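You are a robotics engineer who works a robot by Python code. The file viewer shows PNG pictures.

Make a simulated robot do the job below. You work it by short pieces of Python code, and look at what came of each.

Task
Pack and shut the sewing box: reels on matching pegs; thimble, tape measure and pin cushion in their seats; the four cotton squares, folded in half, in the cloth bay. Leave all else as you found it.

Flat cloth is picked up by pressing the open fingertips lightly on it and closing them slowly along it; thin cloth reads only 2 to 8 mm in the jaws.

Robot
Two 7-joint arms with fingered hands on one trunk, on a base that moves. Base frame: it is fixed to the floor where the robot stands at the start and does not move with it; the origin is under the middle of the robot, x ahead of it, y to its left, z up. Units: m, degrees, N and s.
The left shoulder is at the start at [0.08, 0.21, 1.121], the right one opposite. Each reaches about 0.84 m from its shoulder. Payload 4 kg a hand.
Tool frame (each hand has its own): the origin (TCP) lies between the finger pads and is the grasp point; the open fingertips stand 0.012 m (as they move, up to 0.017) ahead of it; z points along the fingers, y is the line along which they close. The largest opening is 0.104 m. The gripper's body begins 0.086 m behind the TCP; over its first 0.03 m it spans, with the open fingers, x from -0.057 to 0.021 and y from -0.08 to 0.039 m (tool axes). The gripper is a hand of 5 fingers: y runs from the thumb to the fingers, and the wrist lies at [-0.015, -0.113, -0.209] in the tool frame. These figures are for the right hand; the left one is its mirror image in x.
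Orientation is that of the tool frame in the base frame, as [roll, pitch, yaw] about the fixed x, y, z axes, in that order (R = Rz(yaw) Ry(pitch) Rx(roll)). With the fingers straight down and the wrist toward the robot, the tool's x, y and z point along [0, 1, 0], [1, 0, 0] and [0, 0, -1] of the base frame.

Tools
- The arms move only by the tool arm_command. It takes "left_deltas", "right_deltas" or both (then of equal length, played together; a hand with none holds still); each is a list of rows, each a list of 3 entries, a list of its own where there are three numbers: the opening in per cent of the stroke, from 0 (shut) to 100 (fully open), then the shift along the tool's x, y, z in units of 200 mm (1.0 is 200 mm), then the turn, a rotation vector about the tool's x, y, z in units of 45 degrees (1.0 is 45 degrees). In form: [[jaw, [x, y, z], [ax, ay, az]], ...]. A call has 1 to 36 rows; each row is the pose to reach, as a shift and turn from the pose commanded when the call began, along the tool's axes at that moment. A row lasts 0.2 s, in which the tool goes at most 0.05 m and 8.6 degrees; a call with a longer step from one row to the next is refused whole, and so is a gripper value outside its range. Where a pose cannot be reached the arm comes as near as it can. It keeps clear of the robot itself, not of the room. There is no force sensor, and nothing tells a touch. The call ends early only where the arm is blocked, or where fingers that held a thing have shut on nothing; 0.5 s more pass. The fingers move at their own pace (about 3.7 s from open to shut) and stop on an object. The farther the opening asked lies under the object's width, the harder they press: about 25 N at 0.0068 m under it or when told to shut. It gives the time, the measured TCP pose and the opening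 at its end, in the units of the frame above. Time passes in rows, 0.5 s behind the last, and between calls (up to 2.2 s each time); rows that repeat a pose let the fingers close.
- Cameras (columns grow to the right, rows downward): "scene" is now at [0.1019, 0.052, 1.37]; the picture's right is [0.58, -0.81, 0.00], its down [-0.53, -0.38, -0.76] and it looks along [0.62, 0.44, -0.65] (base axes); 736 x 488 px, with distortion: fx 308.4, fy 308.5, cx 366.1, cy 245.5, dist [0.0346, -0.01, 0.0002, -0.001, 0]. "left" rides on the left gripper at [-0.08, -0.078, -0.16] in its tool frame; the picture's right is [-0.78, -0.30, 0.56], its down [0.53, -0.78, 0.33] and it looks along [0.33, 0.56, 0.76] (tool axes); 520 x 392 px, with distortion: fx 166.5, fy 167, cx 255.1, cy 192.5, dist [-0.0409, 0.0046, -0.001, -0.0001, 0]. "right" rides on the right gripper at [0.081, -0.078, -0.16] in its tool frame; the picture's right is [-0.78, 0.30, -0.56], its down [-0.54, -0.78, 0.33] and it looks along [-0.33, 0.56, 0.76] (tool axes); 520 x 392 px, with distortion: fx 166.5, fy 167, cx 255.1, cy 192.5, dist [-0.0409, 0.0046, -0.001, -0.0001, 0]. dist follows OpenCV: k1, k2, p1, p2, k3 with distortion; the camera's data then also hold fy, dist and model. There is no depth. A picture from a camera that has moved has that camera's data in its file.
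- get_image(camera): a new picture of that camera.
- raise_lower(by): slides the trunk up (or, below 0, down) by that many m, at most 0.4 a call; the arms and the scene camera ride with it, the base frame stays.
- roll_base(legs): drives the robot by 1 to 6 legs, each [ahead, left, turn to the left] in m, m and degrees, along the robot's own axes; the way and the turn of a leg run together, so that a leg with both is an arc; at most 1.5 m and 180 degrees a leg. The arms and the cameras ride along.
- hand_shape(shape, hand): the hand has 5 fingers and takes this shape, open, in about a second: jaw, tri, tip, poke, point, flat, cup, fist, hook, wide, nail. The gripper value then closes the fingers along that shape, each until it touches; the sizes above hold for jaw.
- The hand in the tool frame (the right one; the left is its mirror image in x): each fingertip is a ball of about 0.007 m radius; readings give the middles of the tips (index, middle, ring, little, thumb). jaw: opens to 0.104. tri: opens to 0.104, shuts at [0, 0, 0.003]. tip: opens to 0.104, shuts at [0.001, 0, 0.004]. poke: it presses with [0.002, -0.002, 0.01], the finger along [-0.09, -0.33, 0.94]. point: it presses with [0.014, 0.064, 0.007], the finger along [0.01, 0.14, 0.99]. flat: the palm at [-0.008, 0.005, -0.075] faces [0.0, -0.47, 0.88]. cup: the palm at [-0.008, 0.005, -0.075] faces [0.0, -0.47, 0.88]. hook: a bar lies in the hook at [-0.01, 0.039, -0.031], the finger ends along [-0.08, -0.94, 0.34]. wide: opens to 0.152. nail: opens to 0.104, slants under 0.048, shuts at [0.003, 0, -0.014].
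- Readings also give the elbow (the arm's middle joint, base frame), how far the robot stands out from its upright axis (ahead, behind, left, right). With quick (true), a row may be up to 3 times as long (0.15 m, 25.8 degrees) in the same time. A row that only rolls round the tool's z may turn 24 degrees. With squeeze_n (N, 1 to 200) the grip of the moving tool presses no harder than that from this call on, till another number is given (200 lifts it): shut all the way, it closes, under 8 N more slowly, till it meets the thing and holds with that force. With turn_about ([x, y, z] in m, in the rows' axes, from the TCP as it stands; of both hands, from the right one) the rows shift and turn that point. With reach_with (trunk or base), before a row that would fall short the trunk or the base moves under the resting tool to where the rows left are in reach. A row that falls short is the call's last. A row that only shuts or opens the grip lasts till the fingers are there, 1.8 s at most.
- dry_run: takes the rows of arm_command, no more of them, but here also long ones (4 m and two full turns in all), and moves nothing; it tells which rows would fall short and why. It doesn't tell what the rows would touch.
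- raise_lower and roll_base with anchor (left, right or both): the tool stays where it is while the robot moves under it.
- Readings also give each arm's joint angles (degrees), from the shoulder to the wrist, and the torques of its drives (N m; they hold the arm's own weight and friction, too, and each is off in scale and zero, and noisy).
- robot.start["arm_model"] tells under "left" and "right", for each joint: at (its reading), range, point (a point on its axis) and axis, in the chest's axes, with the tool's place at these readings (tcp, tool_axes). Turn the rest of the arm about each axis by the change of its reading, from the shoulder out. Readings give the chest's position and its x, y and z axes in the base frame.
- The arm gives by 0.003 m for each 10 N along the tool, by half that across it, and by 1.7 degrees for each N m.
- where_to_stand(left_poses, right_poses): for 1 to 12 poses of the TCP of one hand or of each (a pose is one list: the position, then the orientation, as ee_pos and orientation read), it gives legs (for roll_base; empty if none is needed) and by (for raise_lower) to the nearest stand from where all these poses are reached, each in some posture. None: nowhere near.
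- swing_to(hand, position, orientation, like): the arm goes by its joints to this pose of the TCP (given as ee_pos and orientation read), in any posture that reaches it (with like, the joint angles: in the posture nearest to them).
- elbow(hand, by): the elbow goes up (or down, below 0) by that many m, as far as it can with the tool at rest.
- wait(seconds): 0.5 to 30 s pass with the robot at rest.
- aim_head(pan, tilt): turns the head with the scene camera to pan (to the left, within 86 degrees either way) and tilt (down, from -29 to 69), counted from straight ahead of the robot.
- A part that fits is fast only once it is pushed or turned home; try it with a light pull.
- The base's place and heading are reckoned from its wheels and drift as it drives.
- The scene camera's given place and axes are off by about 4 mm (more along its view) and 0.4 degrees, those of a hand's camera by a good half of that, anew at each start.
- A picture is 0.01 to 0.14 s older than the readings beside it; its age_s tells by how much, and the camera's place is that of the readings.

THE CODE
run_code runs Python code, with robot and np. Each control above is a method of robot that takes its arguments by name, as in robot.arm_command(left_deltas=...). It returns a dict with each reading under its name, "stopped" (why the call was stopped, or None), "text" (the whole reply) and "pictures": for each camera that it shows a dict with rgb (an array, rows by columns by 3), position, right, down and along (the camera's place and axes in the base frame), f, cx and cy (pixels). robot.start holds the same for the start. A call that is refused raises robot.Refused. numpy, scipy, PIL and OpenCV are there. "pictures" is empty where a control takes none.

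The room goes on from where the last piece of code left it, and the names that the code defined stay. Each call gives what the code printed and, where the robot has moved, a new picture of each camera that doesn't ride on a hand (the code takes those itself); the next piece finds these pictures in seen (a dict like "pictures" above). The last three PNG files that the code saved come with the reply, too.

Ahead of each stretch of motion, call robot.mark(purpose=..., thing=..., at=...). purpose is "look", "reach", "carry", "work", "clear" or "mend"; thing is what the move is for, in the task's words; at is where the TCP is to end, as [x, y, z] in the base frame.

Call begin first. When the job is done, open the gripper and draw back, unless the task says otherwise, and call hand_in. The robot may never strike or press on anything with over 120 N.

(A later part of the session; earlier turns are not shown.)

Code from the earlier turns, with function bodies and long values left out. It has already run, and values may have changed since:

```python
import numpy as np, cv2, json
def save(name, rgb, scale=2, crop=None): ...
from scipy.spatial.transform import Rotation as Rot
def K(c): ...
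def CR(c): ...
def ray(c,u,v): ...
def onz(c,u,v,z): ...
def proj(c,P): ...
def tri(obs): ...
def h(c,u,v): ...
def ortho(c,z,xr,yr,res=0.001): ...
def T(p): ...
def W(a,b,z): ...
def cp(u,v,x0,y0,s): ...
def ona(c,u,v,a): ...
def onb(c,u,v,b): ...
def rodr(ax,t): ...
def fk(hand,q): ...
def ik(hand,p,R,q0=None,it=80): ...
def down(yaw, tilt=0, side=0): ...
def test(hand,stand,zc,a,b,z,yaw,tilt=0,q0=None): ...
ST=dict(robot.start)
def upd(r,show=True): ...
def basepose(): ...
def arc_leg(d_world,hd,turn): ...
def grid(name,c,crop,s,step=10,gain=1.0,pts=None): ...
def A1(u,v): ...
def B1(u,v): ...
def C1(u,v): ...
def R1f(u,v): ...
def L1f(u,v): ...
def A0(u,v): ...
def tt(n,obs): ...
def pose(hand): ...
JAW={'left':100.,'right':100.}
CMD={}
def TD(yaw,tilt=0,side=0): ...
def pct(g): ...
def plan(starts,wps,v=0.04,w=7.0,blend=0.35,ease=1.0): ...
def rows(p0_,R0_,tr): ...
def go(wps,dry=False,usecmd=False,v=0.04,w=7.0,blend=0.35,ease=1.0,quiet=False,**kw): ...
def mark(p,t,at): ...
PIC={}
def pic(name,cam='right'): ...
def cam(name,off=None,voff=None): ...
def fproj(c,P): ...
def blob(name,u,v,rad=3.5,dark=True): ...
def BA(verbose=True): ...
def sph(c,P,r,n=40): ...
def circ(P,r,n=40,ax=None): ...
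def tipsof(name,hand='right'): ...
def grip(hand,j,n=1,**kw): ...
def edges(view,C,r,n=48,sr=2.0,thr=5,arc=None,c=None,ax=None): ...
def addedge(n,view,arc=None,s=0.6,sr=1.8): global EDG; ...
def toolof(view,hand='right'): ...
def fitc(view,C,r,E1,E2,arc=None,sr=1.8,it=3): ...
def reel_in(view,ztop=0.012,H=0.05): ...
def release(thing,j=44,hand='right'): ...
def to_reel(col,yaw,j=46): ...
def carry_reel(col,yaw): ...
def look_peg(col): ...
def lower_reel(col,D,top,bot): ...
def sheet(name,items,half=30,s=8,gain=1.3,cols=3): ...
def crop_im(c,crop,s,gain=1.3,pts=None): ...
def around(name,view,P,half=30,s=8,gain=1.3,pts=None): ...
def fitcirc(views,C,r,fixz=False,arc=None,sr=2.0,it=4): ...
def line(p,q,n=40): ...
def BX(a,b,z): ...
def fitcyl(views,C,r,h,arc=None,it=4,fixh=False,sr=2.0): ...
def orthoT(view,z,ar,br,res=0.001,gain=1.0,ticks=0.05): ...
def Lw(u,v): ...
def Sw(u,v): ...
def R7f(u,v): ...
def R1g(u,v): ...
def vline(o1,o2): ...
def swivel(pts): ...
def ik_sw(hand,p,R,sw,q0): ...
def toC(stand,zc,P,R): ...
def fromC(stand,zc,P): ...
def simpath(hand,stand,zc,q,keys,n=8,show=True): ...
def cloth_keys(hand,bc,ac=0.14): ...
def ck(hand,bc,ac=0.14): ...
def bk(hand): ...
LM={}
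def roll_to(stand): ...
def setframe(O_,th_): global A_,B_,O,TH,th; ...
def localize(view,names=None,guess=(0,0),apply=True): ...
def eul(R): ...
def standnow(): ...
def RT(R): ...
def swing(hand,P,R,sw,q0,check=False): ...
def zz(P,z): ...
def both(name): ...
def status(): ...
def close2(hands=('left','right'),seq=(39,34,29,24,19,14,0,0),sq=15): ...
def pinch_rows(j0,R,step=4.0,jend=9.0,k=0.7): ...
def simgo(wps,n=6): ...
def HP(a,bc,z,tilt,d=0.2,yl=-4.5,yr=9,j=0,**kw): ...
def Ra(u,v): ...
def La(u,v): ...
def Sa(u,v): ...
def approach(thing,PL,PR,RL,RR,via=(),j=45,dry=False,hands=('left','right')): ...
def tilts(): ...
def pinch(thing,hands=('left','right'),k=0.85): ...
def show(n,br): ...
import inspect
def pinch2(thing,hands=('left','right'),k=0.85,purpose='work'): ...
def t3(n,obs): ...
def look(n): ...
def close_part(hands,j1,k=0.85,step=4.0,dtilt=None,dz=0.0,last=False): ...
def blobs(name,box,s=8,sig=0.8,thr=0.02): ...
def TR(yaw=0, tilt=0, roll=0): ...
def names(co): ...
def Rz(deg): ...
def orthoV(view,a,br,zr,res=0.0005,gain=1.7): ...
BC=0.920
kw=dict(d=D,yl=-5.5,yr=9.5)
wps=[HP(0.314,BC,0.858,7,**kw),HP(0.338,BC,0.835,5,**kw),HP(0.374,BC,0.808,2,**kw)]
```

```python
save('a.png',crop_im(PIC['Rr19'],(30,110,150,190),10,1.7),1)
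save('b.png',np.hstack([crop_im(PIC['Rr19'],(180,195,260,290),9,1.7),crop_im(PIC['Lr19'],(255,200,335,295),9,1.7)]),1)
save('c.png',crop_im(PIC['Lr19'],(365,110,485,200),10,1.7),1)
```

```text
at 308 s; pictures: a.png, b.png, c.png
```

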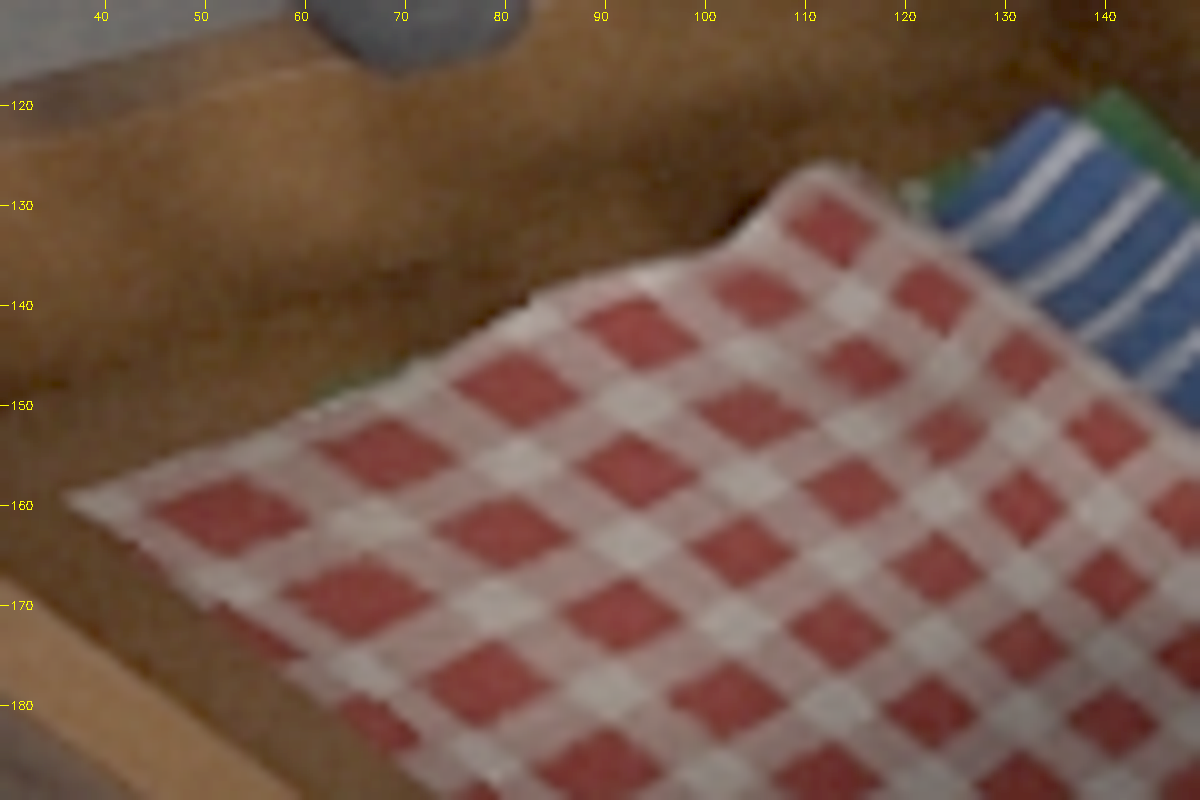

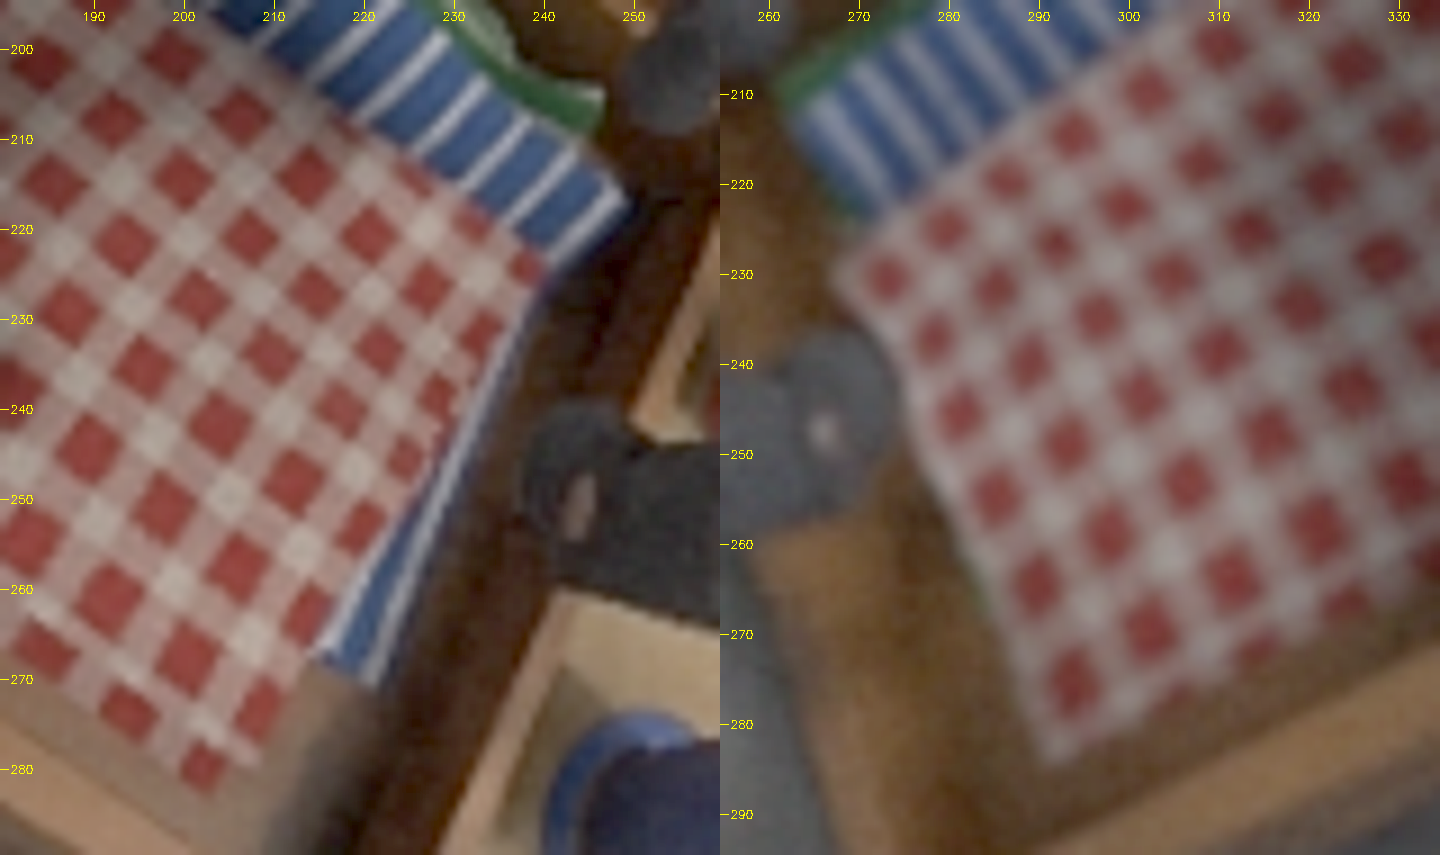

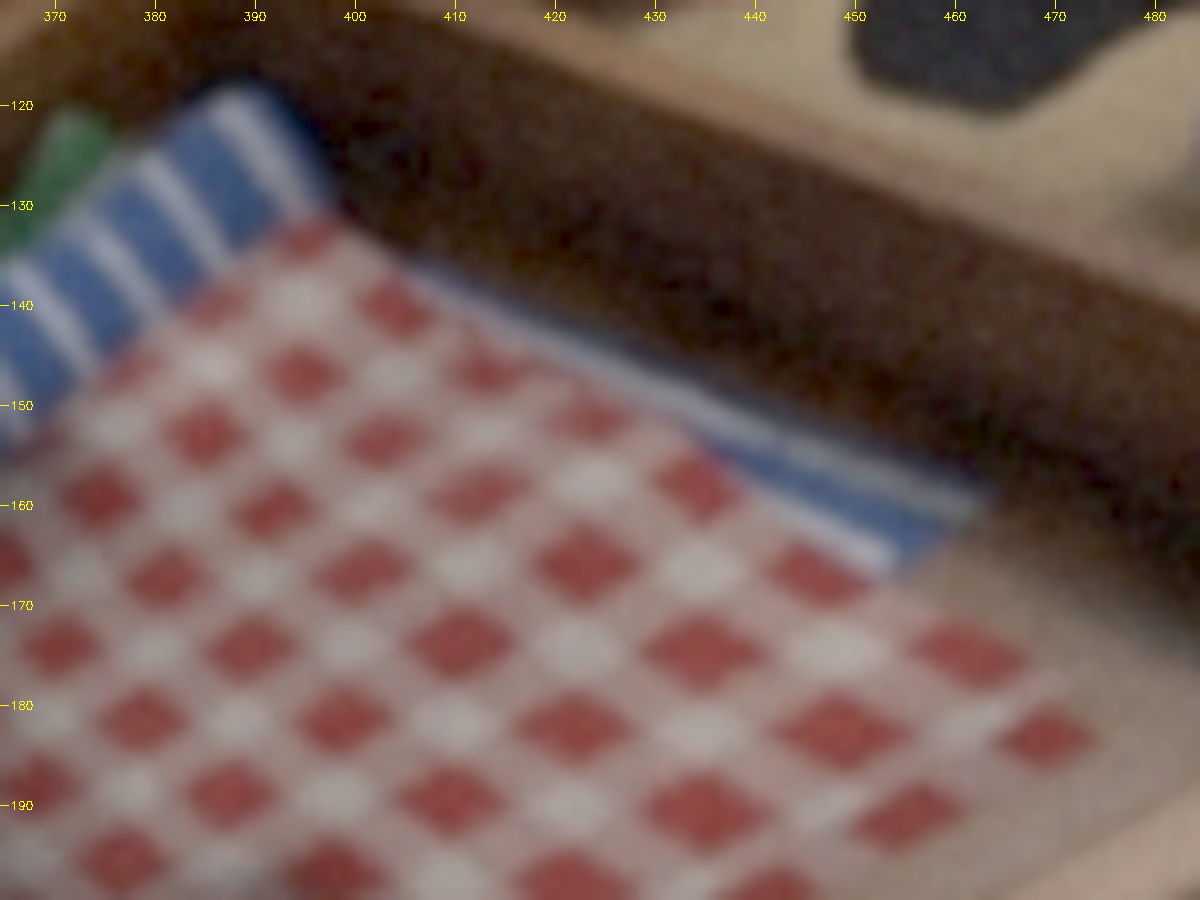

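```python
st0,zc=standnow();print(st0,zc,ST['left_joint angles'],ST['right_joint angles'])
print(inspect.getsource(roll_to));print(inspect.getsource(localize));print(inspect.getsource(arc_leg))
def RTt(yaw,tilt): return RT(TD(yaw,tilt))
import io,contextlib
for st in [(-0.251,0.676,5.4),(-0.25,0.60,5.4),(-0.25,0.57,8),(-0.24,0.56,10),(-0.25,0.55,5.4)]:
    print(st)
    for h_,keys in (('left',[((0.2,st[1]+0.12,0.88),RTt(-5,8)),((0.139,0.514,0.769),RTt(-10,1.8)),((0.2,0.8,0.92),RTt(-5,9)),((0.30,1.018,0.96),RTt(-5.5,10)),((0.42,1.018,0.81),RTt(-5.5,8))]),
                    ('right',[((0.2,st[1]-0.12,0.88),RTt(9,8)),((0.137,0.313,0.769),RTt(3,0.6)),((0.2,0.6,0.92),RTt(9,9)),((0.30,0.822,0.96),RTt(9.5,10)),((0.42,0.822,0.81),RTt(9.5,8))])):
        q0=np.array([-60,15,50,118,-5,-84,-10.]) if h_=='left' else np.array([50,50,-100,118,10,-85,65.])
        simpath(h_,st,zc,q0,[keys[0]]+keys,6)
```

```text
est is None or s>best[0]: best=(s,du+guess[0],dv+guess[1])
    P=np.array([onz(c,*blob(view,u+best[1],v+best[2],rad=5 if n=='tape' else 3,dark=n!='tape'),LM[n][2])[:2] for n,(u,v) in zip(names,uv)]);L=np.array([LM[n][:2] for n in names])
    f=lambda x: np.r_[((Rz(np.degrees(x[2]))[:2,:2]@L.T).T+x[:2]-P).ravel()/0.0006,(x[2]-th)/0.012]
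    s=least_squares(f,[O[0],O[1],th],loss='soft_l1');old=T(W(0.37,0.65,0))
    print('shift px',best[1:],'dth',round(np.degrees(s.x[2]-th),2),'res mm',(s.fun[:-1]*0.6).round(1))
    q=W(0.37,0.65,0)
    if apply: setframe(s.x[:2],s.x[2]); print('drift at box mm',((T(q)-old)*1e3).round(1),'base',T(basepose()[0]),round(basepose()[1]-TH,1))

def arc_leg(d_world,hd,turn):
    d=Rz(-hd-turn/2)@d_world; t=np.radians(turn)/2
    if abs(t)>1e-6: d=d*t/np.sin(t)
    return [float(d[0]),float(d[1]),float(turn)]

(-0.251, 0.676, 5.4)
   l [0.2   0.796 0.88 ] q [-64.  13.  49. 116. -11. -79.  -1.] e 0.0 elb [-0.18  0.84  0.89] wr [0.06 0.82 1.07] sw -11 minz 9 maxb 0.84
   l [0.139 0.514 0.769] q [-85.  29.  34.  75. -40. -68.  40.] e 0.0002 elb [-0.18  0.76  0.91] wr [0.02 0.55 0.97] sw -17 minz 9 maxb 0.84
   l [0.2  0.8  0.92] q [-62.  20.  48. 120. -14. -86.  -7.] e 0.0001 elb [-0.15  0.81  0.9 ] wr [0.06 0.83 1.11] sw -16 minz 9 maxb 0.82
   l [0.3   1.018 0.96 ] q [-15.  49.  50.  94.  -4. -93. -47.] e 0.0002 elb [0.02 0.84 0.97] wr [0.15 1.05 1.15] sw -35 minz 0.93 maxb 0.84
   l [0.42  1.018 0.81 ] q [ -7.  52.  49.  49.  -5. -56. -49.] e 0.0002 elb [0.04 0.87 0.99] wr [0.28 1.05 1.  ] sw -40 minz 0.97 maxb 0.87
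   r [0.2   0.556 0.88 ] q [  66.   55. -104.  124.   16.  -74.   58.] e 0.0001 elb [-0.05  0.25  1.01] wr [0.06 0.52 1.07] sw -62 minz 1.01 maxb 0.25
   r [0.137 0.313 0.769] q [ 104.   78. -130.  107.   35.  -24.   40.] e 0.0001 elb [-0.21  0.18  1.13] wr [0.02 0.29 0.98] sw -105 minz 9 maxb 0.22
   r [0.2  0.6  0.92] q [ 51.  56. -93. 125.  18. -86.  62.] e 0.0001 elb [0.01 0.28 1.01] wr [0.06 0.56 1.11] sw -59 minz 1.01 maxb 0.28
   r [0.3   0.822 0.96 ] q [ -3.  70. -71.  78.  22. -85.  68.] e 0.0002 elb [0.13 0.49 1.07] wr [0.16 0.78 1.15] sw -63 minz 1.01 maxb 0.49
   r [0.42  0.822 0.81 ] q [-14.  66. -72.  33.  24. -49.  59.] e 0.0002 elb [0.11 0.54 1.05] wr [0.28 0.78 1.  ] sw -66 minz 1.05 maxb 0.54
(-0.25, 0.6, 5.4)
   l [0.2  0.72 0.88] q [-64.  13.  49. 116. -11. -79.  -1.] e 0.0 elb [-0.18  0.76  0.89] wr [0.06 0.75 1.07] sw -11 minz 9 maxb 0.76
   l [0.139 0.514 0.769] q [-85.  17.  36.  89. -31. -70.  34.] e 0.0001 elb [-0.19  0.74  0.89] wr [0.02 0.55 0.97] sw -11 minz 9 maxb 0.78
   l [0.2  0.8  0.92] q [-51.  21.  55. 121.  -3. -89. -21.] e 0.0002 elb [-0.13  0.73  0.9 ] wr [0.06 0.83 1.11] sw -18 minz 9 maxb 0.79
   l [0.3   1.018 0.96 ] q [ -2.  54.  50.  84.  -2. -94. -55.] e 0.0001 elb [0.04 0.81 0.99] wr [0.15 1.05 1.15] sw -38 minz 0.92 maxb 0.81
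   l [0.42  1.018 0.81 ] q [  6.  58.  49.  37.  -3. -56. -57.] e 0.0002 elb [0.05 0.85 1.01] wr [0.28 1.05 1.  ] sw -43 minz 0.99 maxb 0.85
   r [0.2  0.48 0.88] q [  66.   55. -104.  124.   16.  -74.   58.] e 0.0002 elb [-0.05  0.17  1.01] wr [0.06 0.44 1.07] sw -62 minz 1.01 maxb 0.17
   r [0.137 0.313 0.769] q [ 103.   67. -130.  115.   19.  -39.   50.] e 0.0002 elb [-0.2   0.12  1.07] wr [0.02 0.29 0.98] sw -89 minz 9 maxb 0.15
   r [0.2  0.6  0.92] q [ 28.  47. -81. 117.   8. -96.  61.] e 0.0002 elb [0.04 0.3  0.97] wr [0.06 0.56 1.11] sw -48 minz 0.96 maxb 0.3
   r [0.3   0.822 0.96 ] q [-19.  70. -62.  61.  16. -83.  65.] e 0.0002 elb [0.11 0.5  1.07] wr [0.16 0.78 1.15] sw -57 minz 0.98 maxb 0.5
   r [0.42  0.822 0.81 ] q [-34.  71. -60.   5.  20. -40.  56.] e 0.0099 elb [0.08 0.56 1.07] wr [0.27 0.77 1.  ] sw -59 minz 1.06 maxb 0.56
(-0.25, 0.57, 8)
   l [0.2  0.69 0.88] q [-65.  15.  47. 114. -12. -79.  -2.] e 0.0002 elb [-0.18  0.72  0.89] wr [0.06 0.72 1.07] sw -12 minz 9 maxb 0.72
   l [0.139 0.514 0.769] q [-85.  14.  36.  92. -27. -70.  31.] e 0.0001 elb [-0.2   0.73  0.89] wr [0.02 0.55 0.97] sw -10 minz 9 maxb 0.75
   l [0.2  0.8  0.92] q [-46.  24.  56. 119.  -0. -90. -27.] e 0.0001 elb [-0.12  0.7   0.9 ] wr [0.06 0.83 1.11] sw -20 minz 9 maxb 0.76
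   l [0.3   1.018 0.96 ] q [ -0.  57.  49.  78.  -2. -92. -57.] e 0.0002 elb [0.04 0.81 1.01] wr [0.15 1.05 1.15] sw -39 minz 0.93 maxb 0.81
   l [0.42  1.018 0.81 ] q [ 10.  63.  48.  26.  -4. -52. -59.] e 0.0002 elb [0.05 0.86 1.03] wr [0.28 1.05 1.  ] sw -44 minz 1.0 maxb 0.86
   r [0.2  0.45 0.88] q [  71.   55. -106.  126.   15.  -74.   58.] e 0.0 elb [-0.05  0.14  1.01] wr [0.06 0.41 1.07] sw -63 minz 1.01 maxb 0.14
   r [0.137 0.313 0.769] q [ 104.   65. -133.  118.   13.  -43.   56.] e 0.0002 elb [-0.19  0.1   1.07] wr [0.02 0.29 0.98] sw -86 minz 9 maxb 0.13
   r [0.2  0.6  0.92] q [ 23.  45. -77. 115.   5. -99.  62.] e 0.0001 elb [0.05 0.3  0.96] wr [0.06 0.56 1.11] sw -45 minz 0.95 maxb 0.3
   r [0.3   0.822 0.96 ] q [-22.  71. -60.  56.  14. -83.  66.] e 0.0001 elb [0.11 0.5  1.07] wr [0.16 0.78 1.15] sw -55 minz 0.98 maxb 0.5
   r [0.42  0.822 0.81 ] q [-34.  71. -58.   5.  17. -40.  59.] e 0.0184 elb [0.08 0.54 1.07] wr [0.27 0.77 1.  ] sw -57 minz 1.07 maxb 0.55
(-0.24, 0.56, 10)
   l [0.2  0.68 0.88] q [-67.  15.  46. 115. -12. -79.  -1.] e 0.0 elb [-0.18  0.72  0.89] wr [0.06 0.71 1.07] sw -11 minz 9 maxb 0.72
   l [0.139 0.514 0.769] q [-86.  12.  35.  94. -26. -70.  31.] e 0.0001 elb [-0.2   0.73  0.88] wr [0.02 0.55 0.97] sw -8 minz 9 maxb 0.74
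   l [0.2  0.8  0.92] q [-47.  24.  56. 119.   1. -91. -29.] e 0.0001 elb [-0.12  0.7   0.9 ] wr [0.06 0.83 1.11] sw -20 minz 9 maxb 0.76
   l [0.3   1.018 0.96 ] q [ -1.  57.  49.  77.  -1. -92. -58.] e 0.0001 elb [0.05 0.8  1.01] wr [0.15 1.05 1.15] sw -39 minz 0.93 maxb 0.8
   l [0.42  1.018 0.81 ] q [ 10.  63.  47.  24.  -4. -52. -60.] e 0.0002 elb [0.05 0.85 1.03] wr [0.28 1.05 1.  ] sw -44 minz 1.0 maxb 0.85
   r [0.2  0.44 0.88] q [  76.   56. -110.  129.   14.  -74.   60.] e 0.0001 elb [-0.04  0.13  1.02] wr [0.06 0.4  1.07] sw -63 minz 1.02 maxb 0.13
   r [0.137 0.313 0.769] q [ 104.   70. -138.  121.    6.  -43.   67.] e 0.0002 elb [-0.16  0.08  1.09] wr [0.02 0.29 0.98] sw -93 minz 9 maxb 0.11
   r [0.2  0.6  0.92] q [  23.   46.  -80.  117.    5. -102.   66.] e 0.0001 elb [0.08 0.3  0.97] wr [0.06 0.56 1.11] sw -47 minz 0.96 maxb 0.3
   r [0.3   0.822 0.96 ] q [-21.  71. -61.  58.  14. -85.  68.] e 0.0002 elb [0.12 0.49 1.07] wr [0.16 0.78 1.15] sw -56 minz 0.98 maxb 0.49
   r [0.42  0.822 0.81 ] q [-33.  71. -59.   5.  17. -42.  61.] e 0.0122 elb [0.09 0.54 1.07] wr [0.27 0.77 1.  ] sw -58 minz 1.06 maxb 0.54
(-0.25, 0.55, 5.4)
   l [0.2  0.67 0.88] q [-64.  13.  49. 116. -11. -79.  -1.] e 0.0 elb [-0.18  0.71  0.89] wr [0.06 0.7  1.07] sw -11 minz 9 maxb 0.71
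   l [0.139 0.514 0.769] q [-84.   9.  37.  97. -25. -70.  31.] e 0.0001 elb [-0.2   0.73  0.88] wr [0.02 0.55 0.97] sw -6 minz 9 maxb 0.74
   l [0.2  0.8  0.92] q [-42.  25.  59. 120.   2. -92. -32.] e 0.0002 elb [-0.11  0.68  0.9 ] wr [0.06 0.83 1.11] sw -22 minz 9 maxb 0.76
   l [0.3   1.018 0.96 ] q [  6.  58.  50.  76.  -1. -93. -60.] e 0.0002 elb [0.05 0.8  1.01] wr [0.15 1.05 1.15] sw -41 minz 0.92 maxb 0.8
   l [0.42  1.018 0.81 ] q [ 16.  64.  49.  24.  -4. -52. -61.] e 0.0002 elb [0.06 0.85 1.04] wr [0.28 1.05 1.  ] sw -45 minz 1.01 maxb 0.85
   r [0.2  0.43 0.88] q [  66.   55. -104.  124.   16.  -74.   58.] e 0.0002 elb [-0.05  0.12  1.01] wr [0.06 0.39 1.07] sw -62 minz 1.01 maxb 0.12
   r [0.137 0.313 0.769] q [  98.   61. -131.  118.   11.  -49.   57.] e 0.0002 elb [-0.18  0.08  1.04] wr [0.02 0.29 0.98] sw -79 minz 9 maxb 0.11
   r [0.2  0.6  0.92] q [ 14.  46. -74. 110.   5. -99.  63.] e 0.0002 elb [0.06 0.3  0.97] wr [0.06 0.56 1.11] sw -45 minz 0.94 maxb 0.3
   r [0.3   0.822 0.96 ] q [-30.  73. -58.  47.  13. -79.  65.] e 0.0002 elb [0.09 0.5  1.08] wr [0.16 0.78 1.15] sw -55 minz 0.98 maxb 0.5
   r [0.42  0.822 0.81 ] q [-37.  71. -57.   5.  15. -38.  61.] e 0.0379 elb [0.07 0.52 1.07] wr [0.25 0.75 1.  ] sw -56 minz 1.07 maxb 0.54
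at 308 s; pictures: none, as the robot has not moved
```

```python
PL=W(0.139,0.514,0.7688);PR=W(0.137,0.313,0.7692);RL=TD(-11,1.8);RR=TD(2,0.7)
wpsY=[HP(0.24,0.80,0.89,8,d=0.2,yl=-6,yr=8,j=45),HP(0.16,0.52,0.865,4,d=0.2,yl=-9,yr=4,j=45),
     dict(left=(zz(PL,0.82),RL,45),right=(zz(PR,0.82),RR,45),v=0.03),dict(left=(zz(PL,0.782),RL,45),right=(zz(PR,0.782),RR,45),v=0.018)]
simgo(wpsY)
r=go(wpsY,dry=True,usecmd=True)
```

```text
l [0.241 0.9   0.89 ] q [-22.  18.  28. 110.   5. -83. -18.] e 0.0001 elb [-0.12  0.86  0.89] wr [0.1  0.93 1.08] sw -9 minz 0.91 maxb 0.88
   l [0.161 0.62  0.865] q [-57.  20.   6. 102. -25. -86.  30.] e 0.0002 elb [-0.14  0.83  0.89] wr [0.04 0.65 1.07] sw -2 minz 9 maxb 0.86
   l [0.139 0.514 0.82 ] q [-65.  29.   2.  81. -28. -81.  44.] e 0.0 elb [-0.13  0.78  0.91] wr [0.02 0.55 1.03] sw -1 minz 9 maxb 0.82
   l [0.139 0.514 0.782] q [-65.  26.   2.  76. -29. -75.  47.] e 0.0002 elb [-0.13  0.79  0.9 ] wr [0.02 0.55 0.99] sw -1 minz 9 maxb 0.79
   r [0.239 0.7   0.89 ] q [  23.   75. -101.  106.   27.  -80.   89.] e 0.0001 elb [0.12 0.37 1.11] wr [0.1  0.67 1.08] sw -84 minz 1.11 maxb 0.47
   r [0.159 0.42  0.865] q [  88.   90. -124.  128.   23.  -42.   75.] e 0.0002 elb [-0.13  0.17  1.19] wr [0.03 0.4  1.07] sw -107 minz 1.11 maxb 0.32
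   r [0.137 0.313 0.82 ] q [  97.   96. -134.  114.   25.  -19.   68.] e 0.0001 elb [-0.17  0.18  1.23] wr [0.02 0.29 1.03] sw -123 minz 9 maxb 0.18
   r [0.137 0.313 0.782] q [  97.   88. -136.  109.   20.  -20.   67.] e 0.0 elb [-0.18  0.17  1.18] wr [0.02 0.29 0.99] sw -119 minz 9 maxb 0.18
19 rows; every row is in reach
left fingertips at the last pose, as now bent (base frame): [[0.387, 0.636, 0.778], [0.385, 0.653, 0.778], [0.383, 0.67, 0.782], [0.383, 0.685, 0.794], [0.334, 0.637, 0.777]]
right fingertips at the last pose, as now bent (base frame): [[0.441, 0.461, 0.777], [0.447, 0.445, 0.777], [0.452, 0.43, 0.781], [0.459, 0.416, 0.793], [0.393, 0.438, 0.778]]
at 308 s; pictures: scene
```

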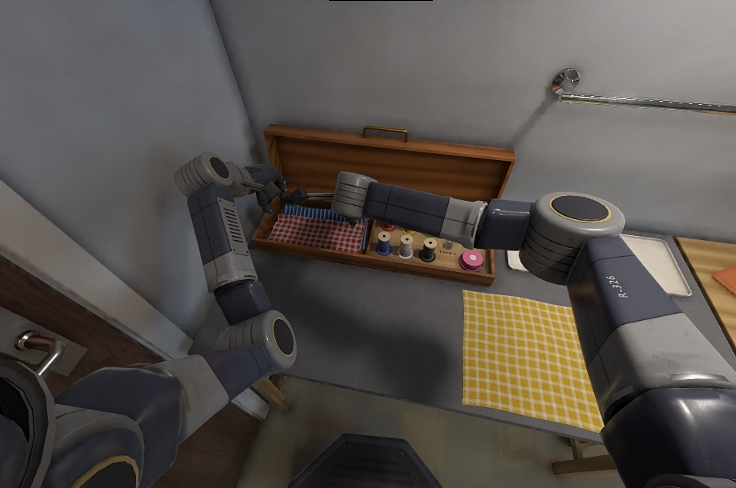

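```python
mark('reach','yellow cotton square',PR)
go(wpsY,usecmd=True)
both('y0')
save('c.png',np.hstack([orthoT(v+'y0',0.762,(-0.02,0.29),(0.245,0.585),0.0005,1.3) for v in 'RL']),1)
status();tilts()
```

```text
left 19 rows; at [0.1392 0.5134 0.7819] err mm [ 0.2 -0.6 -0.1] deg [-0.   0.  -0.2] gap 0.0472 elbow [-0.13  0.8   0.9 ] chest z 1.1806
right 19 rows; at [0.1382 0.3117 0.7811] err mm [ 1.2 -1.3 -0.9] deg [0.2 0.2 0. ] gap 0.0457 elbow [-0.18  0.18  1.18] chest z 1.1806
left tcp [0.1392 0.5134 0.7819] cmd z 0.782 gap 0.0472 tips(tool) [[-0.0058, 0.031, 0.0039], [0.0112, 0.0313, 0.0044], [-0.0004, -0.0317, 0.0028]] tip z [0.779  0.7785 0.7781] tau [0.02, 9.58, 0.13, 6.17, -0.49, 0.59, 0.06]
right tcp [0.1382 0.3117 0.7811] cmd z 0.782 gap 0.0457 tips(tool) [[0.0059, 0.0295, 0.0047], [-0.011, 0.0302, 0.0046], [-0.0001, -0.032, 0.0032]] tip z [0.7767 0.7767 0.7776] tau [0.19, 7.98, 3.54, 2.56, -0.34, 0.54, 0.02]
left tilt 1.8 side -0.0 [-63.3, 26.2, 0.2, 76.5, -28.4, -75.7, 47.4]
right tilt 0.5 side 0.2 [96.9, 87.8, -135.5, 109.0, 21.4, -19.7, 65.7]
at 313 s; pictures: scene, c.png
```

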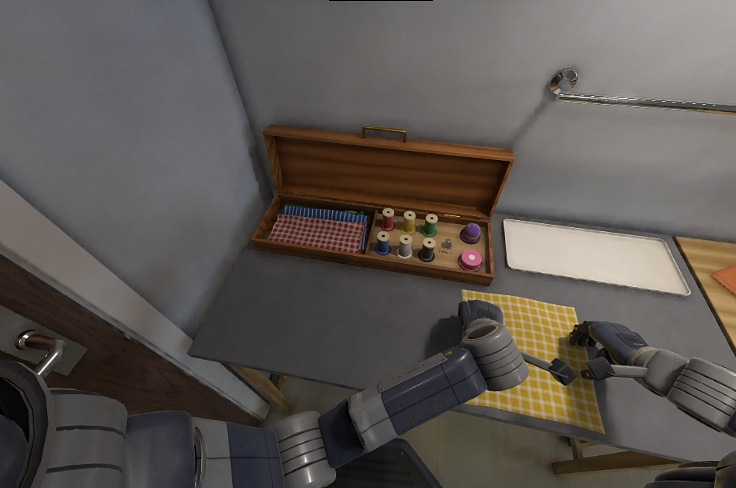

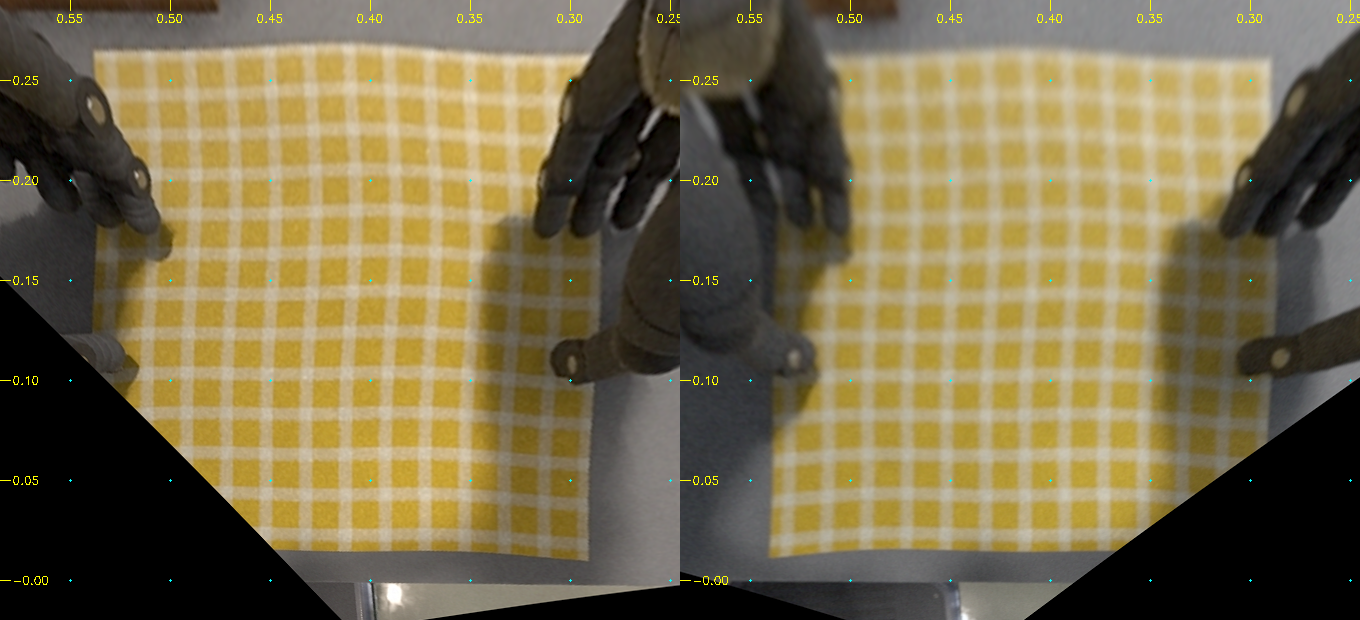

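```python
PR=W(0.137,0.314,0.7695);PL=W(0.139,0.514,0.7688)
go([dict(left=(PL,RL,45),right=(PR,RR,45))],v=0.005,ease=0.6,usecmd=True)
status()
mark('work','yellow cotton square',W(0.155,0.314,0.7695))
close_part(('left','right'),33,k=0.8)
show('y1',(0.245,0.585))
```

```text
left 4 rows; at [0.1391 0.5131 0.7721] err mm [ 0.1 -0.9  3.3] deg [-0.  -0.1 -0.1] gap 0.0472 elbow [-0.13  0.8   0.9 ] chest z 1.1802
right 4 rows; at [0.1377 0.3125 0.7719] err mm [ 0.7 -1.5  2.4] deg [ 0.3  0.  -0.1] gap 0.0475 elbow [-0.17  0.18  1.18] chest z 1.1802
left tcp [0.1391 0.5131 0.7721] cmd z 0.7688 gap 0.0472 tips(tool) [[-0.0058, 0.031, 0.0039], [0.0112, 0.0313, 0.0044], [0.0012, -0.031, 0.003]] tip z [0.7692 0.7687 0.7681] tau [0.2, 7.92, 0.3, 3.81, -0.15, 0.22, -0.02]
right tcp [0.1377 0.3125 0.7719] cmd z 0.7695 gap 0.0475 tips(tool) [[0.0059, 0.0295, 0.0047], [-0.011, 0.0302, 0.0046], [-0.0002, -0.0319, 0.0033]] tip z [0.7674 0.7675 0.7684] tau [-0.77, 6.71, 1.18, 1.53, -0.01, 0.2, 0.0]
left tcp [0.1449 0.5124 0.7702] cmd z 0.7688 gap 0.027 tips(tool) [[-0.0058, 0.0183, 0.003], [0.0109, 0.0196, 0.0026], [-0.001, -0.0125, 0.0005]] tip z [0.7679 0.7683 0.7692] tau [0.12, 7.96, -0.09, 4.76, -0.27, 0.08, -0.04]
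right tcp [0.1439 0.3128 0.771 ] cmd z 0.7695 gap 0.0245 tips(tool) [[0.0063, 0.0159, 0.0025], [-0.0106, 0.0198, 0.0036], [0.0007, -0.0118, 0.0012]] tip z [0.7687 0.7677 0.7696] tau [0.3, 6.89, 1.64, 2.27, 0.01, -0.12, -0.06]
left tilt 2.1 side -0.1 [-62.7, 26.3, 0.2, 74.0, -28.5, -73.1, 48.1]
right tilt 0.8 side 0.1 [96.1, 85.6, -135.5, 107.0, 19.9, -19.8, 66.0]
at 315 s; pictures: scene, c.png, b.png
```

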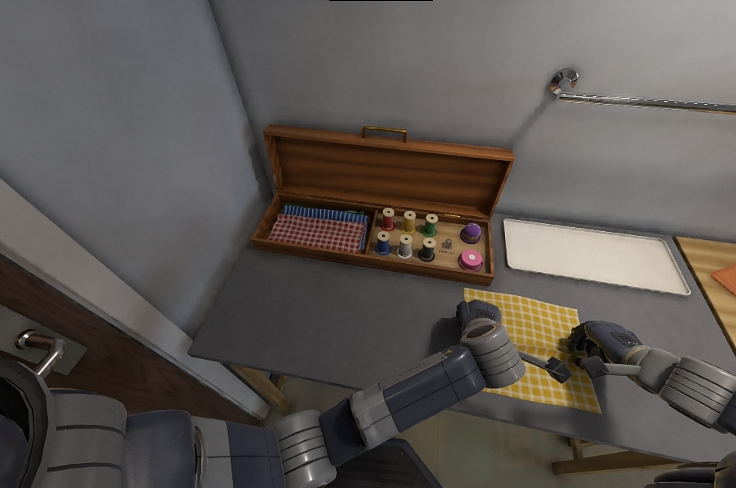

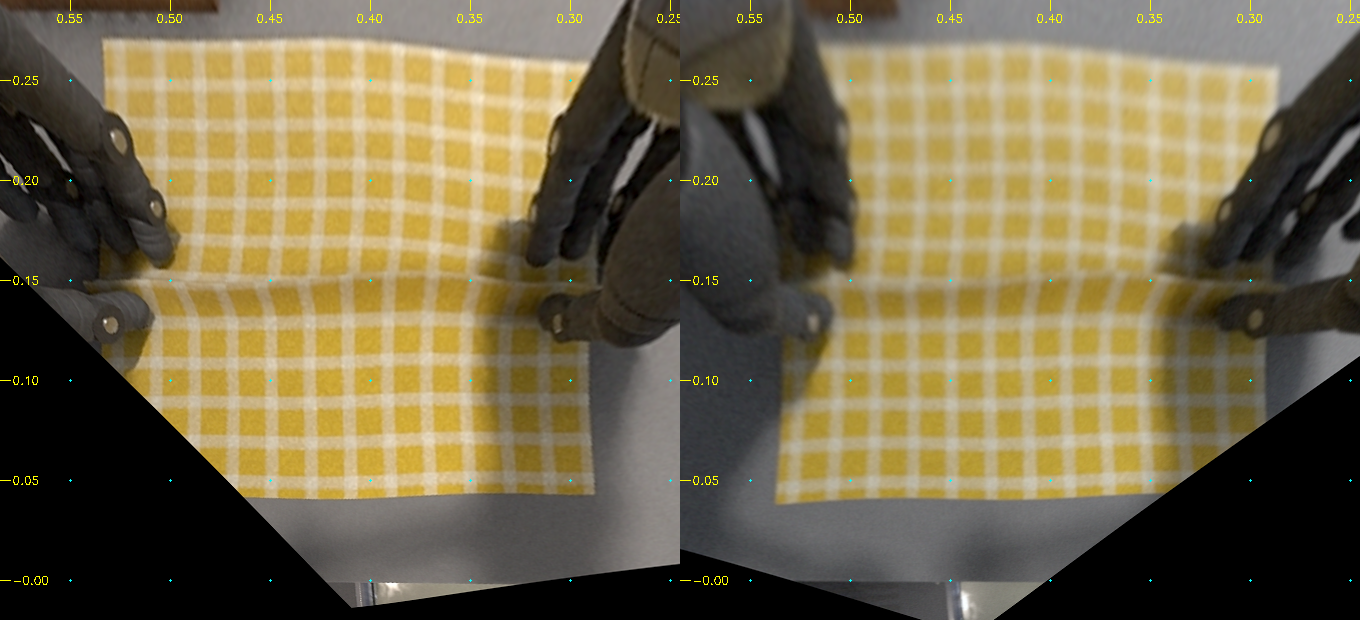

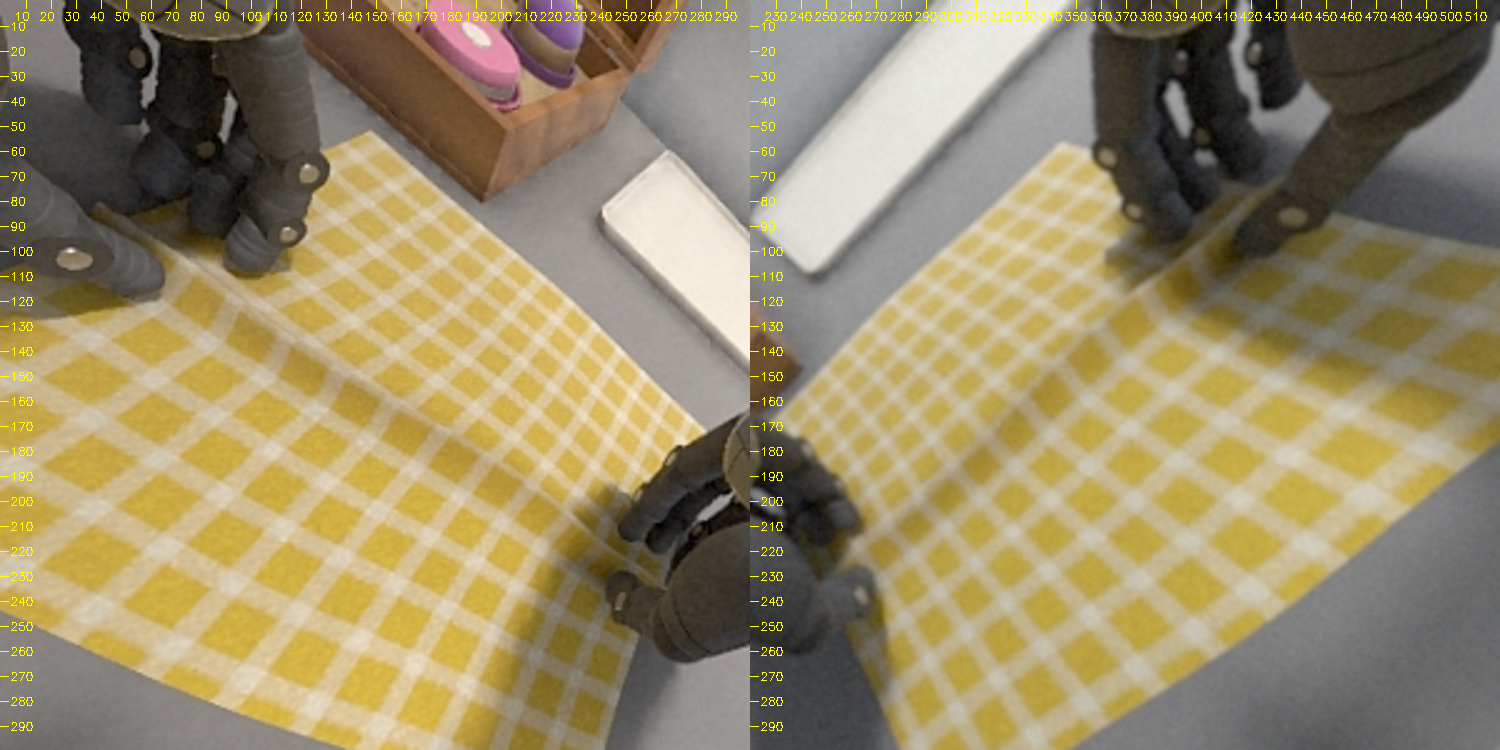

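```python
JAW['right']=24.;JAW['left']=26.
rl_=[[float(j),[0,0,0],[0.45/45,0,0]] for j in (22,18,14,10,0,0)]
yr_=CMD['right'][1][:,1].copy();yr_[2]=0
rr_=[[float(j),[float(x) for x in CMD['right'][1].T@(yr_*0.0008*min(i+1,5))/0.2],[0,0,0]] for i,j in enumerate((21,17,13,10,0,0))]
yl_=CMD['left'][1][:,1].copy();yl_[2]=0
for i,r_ in enumerate(rl_): r_[1]=[float(x) for x in CMD['left'][1].T@(yl_*0.0006*min(i+1,5)+np.array([0,0,-0.0003]))/0.2]
upd(robot.arm_command(left_deltas=rl_,right_deltas=rr_,squeeze_n=15))
for h_,rw_ in(('left',rl_),('right',rr_)):
    p_,R_=CMD[h_];CMD[h_]=(p_+R_@(np.array(rw_[-1][1])*0.2),R_@Rot.from_rotvec(np.radians(np.array(rw_[-1][2])*45)).as_matrix());JAW[h_]=0.
status();tilts()
show('y2',(0.245,0.585))
```

```text
left tcp [0.1471 0.512  0.7711] cmd z 0.7685 gap 0.0065 tips(tool) [[-0.0063, 0.01, 0.0039], [0.01, 0.0076, 0.003], [-0.0023, -0.003, -0.0002]] tip z [0.7675 0.7683 0.7712] tau [0.3, 7.87, 0.46, 4.33, -0.29, 0.22, 0.01]
right tcp [0.1466 0.3131 0.7709] cmd z 0.7695 gap 0.0054 tips(tool) [[0.006, 0.0066, 0.0025], [-0.0099, 0.0071, 0.0027], [0.001, -0.0007, -0.0005]] tip z [0.7685 0.7682 0.7714] tau [-0.13, 7.12, 2.55, 1.61, -0.28, 0.04, -0.07]
left tilt 1.5 side 0.0 [-62.4, 27.1, 0.4, 73.3, -28.0, -73.4, 47.5]
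right tilt 0.6 side 0.2 [95.1, 85.8, -135.5, 106.5, 20.7, -19.8, 66.1]
at 318 s; pictures: scene, c.png, b.png
```

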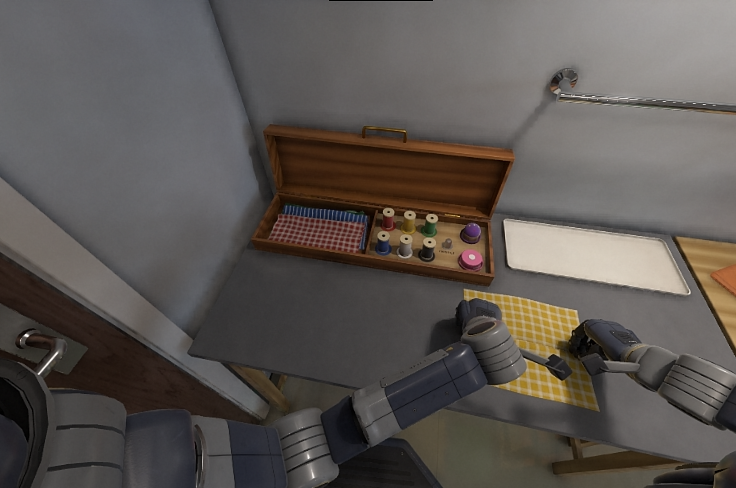

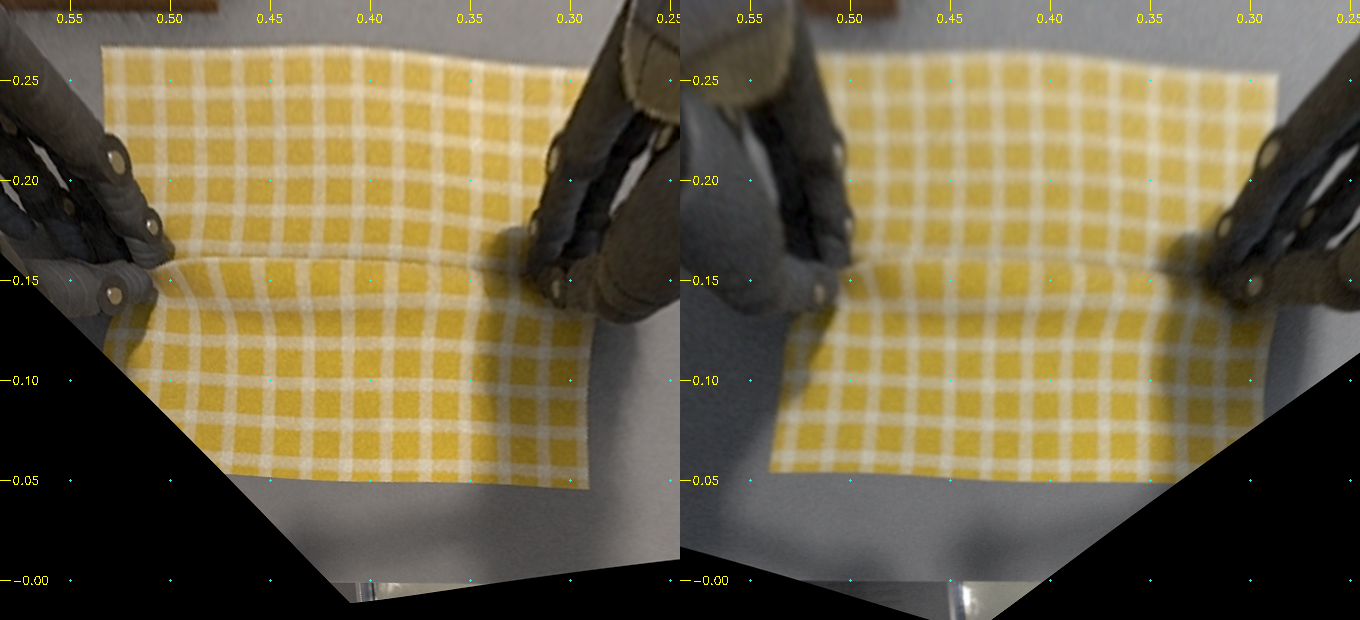

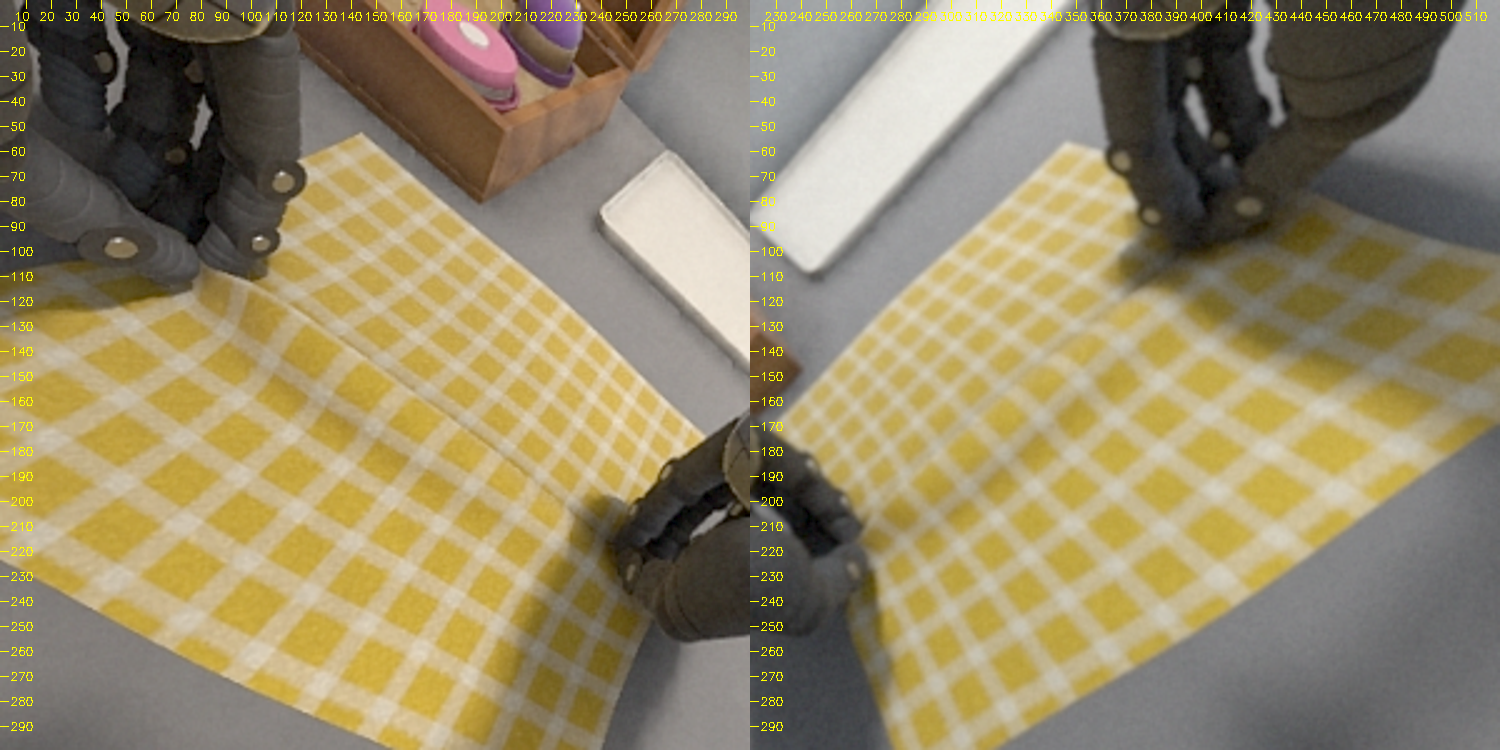

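```python
D=0.194;BC=0.923;kw=dict(d=D,yl=-6,yr=9.5)
wps=[HP(0.149,0.4127,0.80,2,d=0.196,yl=-11,yr=3,v=0.010),HP(0.16,0.425,0.865,6,d=D,yl=-10,yr=5.5,v=0.02),
     HP(0.185,0.54,0.925,9,d=D,yl=-8,yr=7.5,v=0.03),HP(0.21,0.80,0.955,11,v=0.035,**kw),HP(0.245,BC-0.005,0.965,11,v=0.025,**kw),HP(0.295,BC,0.958,9,v=0.015,**kw)]
simgo(wps)
r=go(wps,dry=True,usecmd=True)
```

```text
l [0.15  0.511 0.8  ] q [-62.  29.   1.  76. -27. -77.  45.] e 0.0001 elb [-0.12  0.78  0.91] wr [0.03 0.55 1.01] sw 0 minz 9 maxb 0.79
   l [0.161 0.522 0.865] q [-61.  31.   0.  85. -29. -84.  41.] e 0.0002 elb [-0.12  0.78  0.91] wr [0.03 0.56 1.06] sw 0 minz 9 maxb 0.78
   l [0.186 0.637 0.925] q [-52.  25.   5. 106. -25. -90.  24.] e 0.0 elb [-0.12  0.81  0.9 ] wr [0.04 0.67 1.11] sw -2 minz 9 maxb 0.81
   l [0.211 0.897 0.955] q [-20.  22.  26. 121.   5. -95. -17.] e 0.0002 elb [-0.1   0.86  0.9 ] wr [0.06 0.93 1.14] sw -9 minz 9 maxb 0.86
   l [0.246 1.015 0.965] q [ -2.  35.  32. 106.  12. -99. -36.] e 0.0001 elb [-0.03  0.89  0.93] wr [0.1  1.05 1.15] sw -18 minz 0.91 maxb 0.89
   l [0.296 1.02  0.958] q [ -1.  42.  29.  93.   8. -93. -36.] e 0.0 elb [-0.01  0.89  0.95] wr [0.15 1.05 1.15] sw -19 minz 0.93 maxb 0.89
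   r [0.148 0.315 0.8  ] q [  96.   90. -134.  111.   22.  -19.   67.] e 0.0001 elb [-0.17  0.17  1.19] wr [0.03 0.29 1.  ] sw -119 minz 9 maxb 0.17
   r [0.159 0.328 0.865] q [  97.  100. -129.  118.   26.  -17.   68.] e 0.0 elb [-0.18  0.18  1.25] wr [0.03 0.3  1.06] sw -121 minz 9 maxb 0.18
   r [0.184 0.443 0.925] q [  83.   99. -115.  130.   30.  -41.   77.] e 0.0001 elb [-0.11  0.18  1.24] wr [0.04 0.41 1.11] sw -110 minz 9 maxb 0.18
   r [0.209 0.703 0.955] q [ 21.  89. -99. 114.  37. -85.  96.] e 0.0002 elb [0.13 0.37 1.18] wr [0.06 0.66 1.14] sw -94 minz 1.18 maxb 0.37
   r [0.244 0.821 0.965] q [ -1.  89. -95.  89.  41. -84.  91.] e 0.0 elb [0.15 0.49 1.18] wr [0.1  0.78 1.15] sw -93 minz 1.18 maxb 0.49
   r [0.294 0.826 0.958] q [ -1.  88. -95.  78.  43. -76.  83.] e 0.0 elb [0.15 0.49 1.17] wr [0.15 0.79 1.15] sw -92 minz 1.17 maxb 0.49
28 rows; every row is in reach
left fingertips at the last pose, as now bent (base frame): [[0.373, 1.166, 0.955], [0.367, 1.181, 0.956], [0.361, 1.198, 0.959], [0.359, 1.212, 0.971], [0.359, 1.167, 0.957]]
right fingertips at the last pose, as now bent (base frame): [[0.42, 0.992, 0.956], [0.427, 0.978, 0.956], [0.433, 0.962, 0.958], [0.44, 0.947, 0.971], [0.415, 0.983, 0.959]]
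at 318 s; pictures: scene
```

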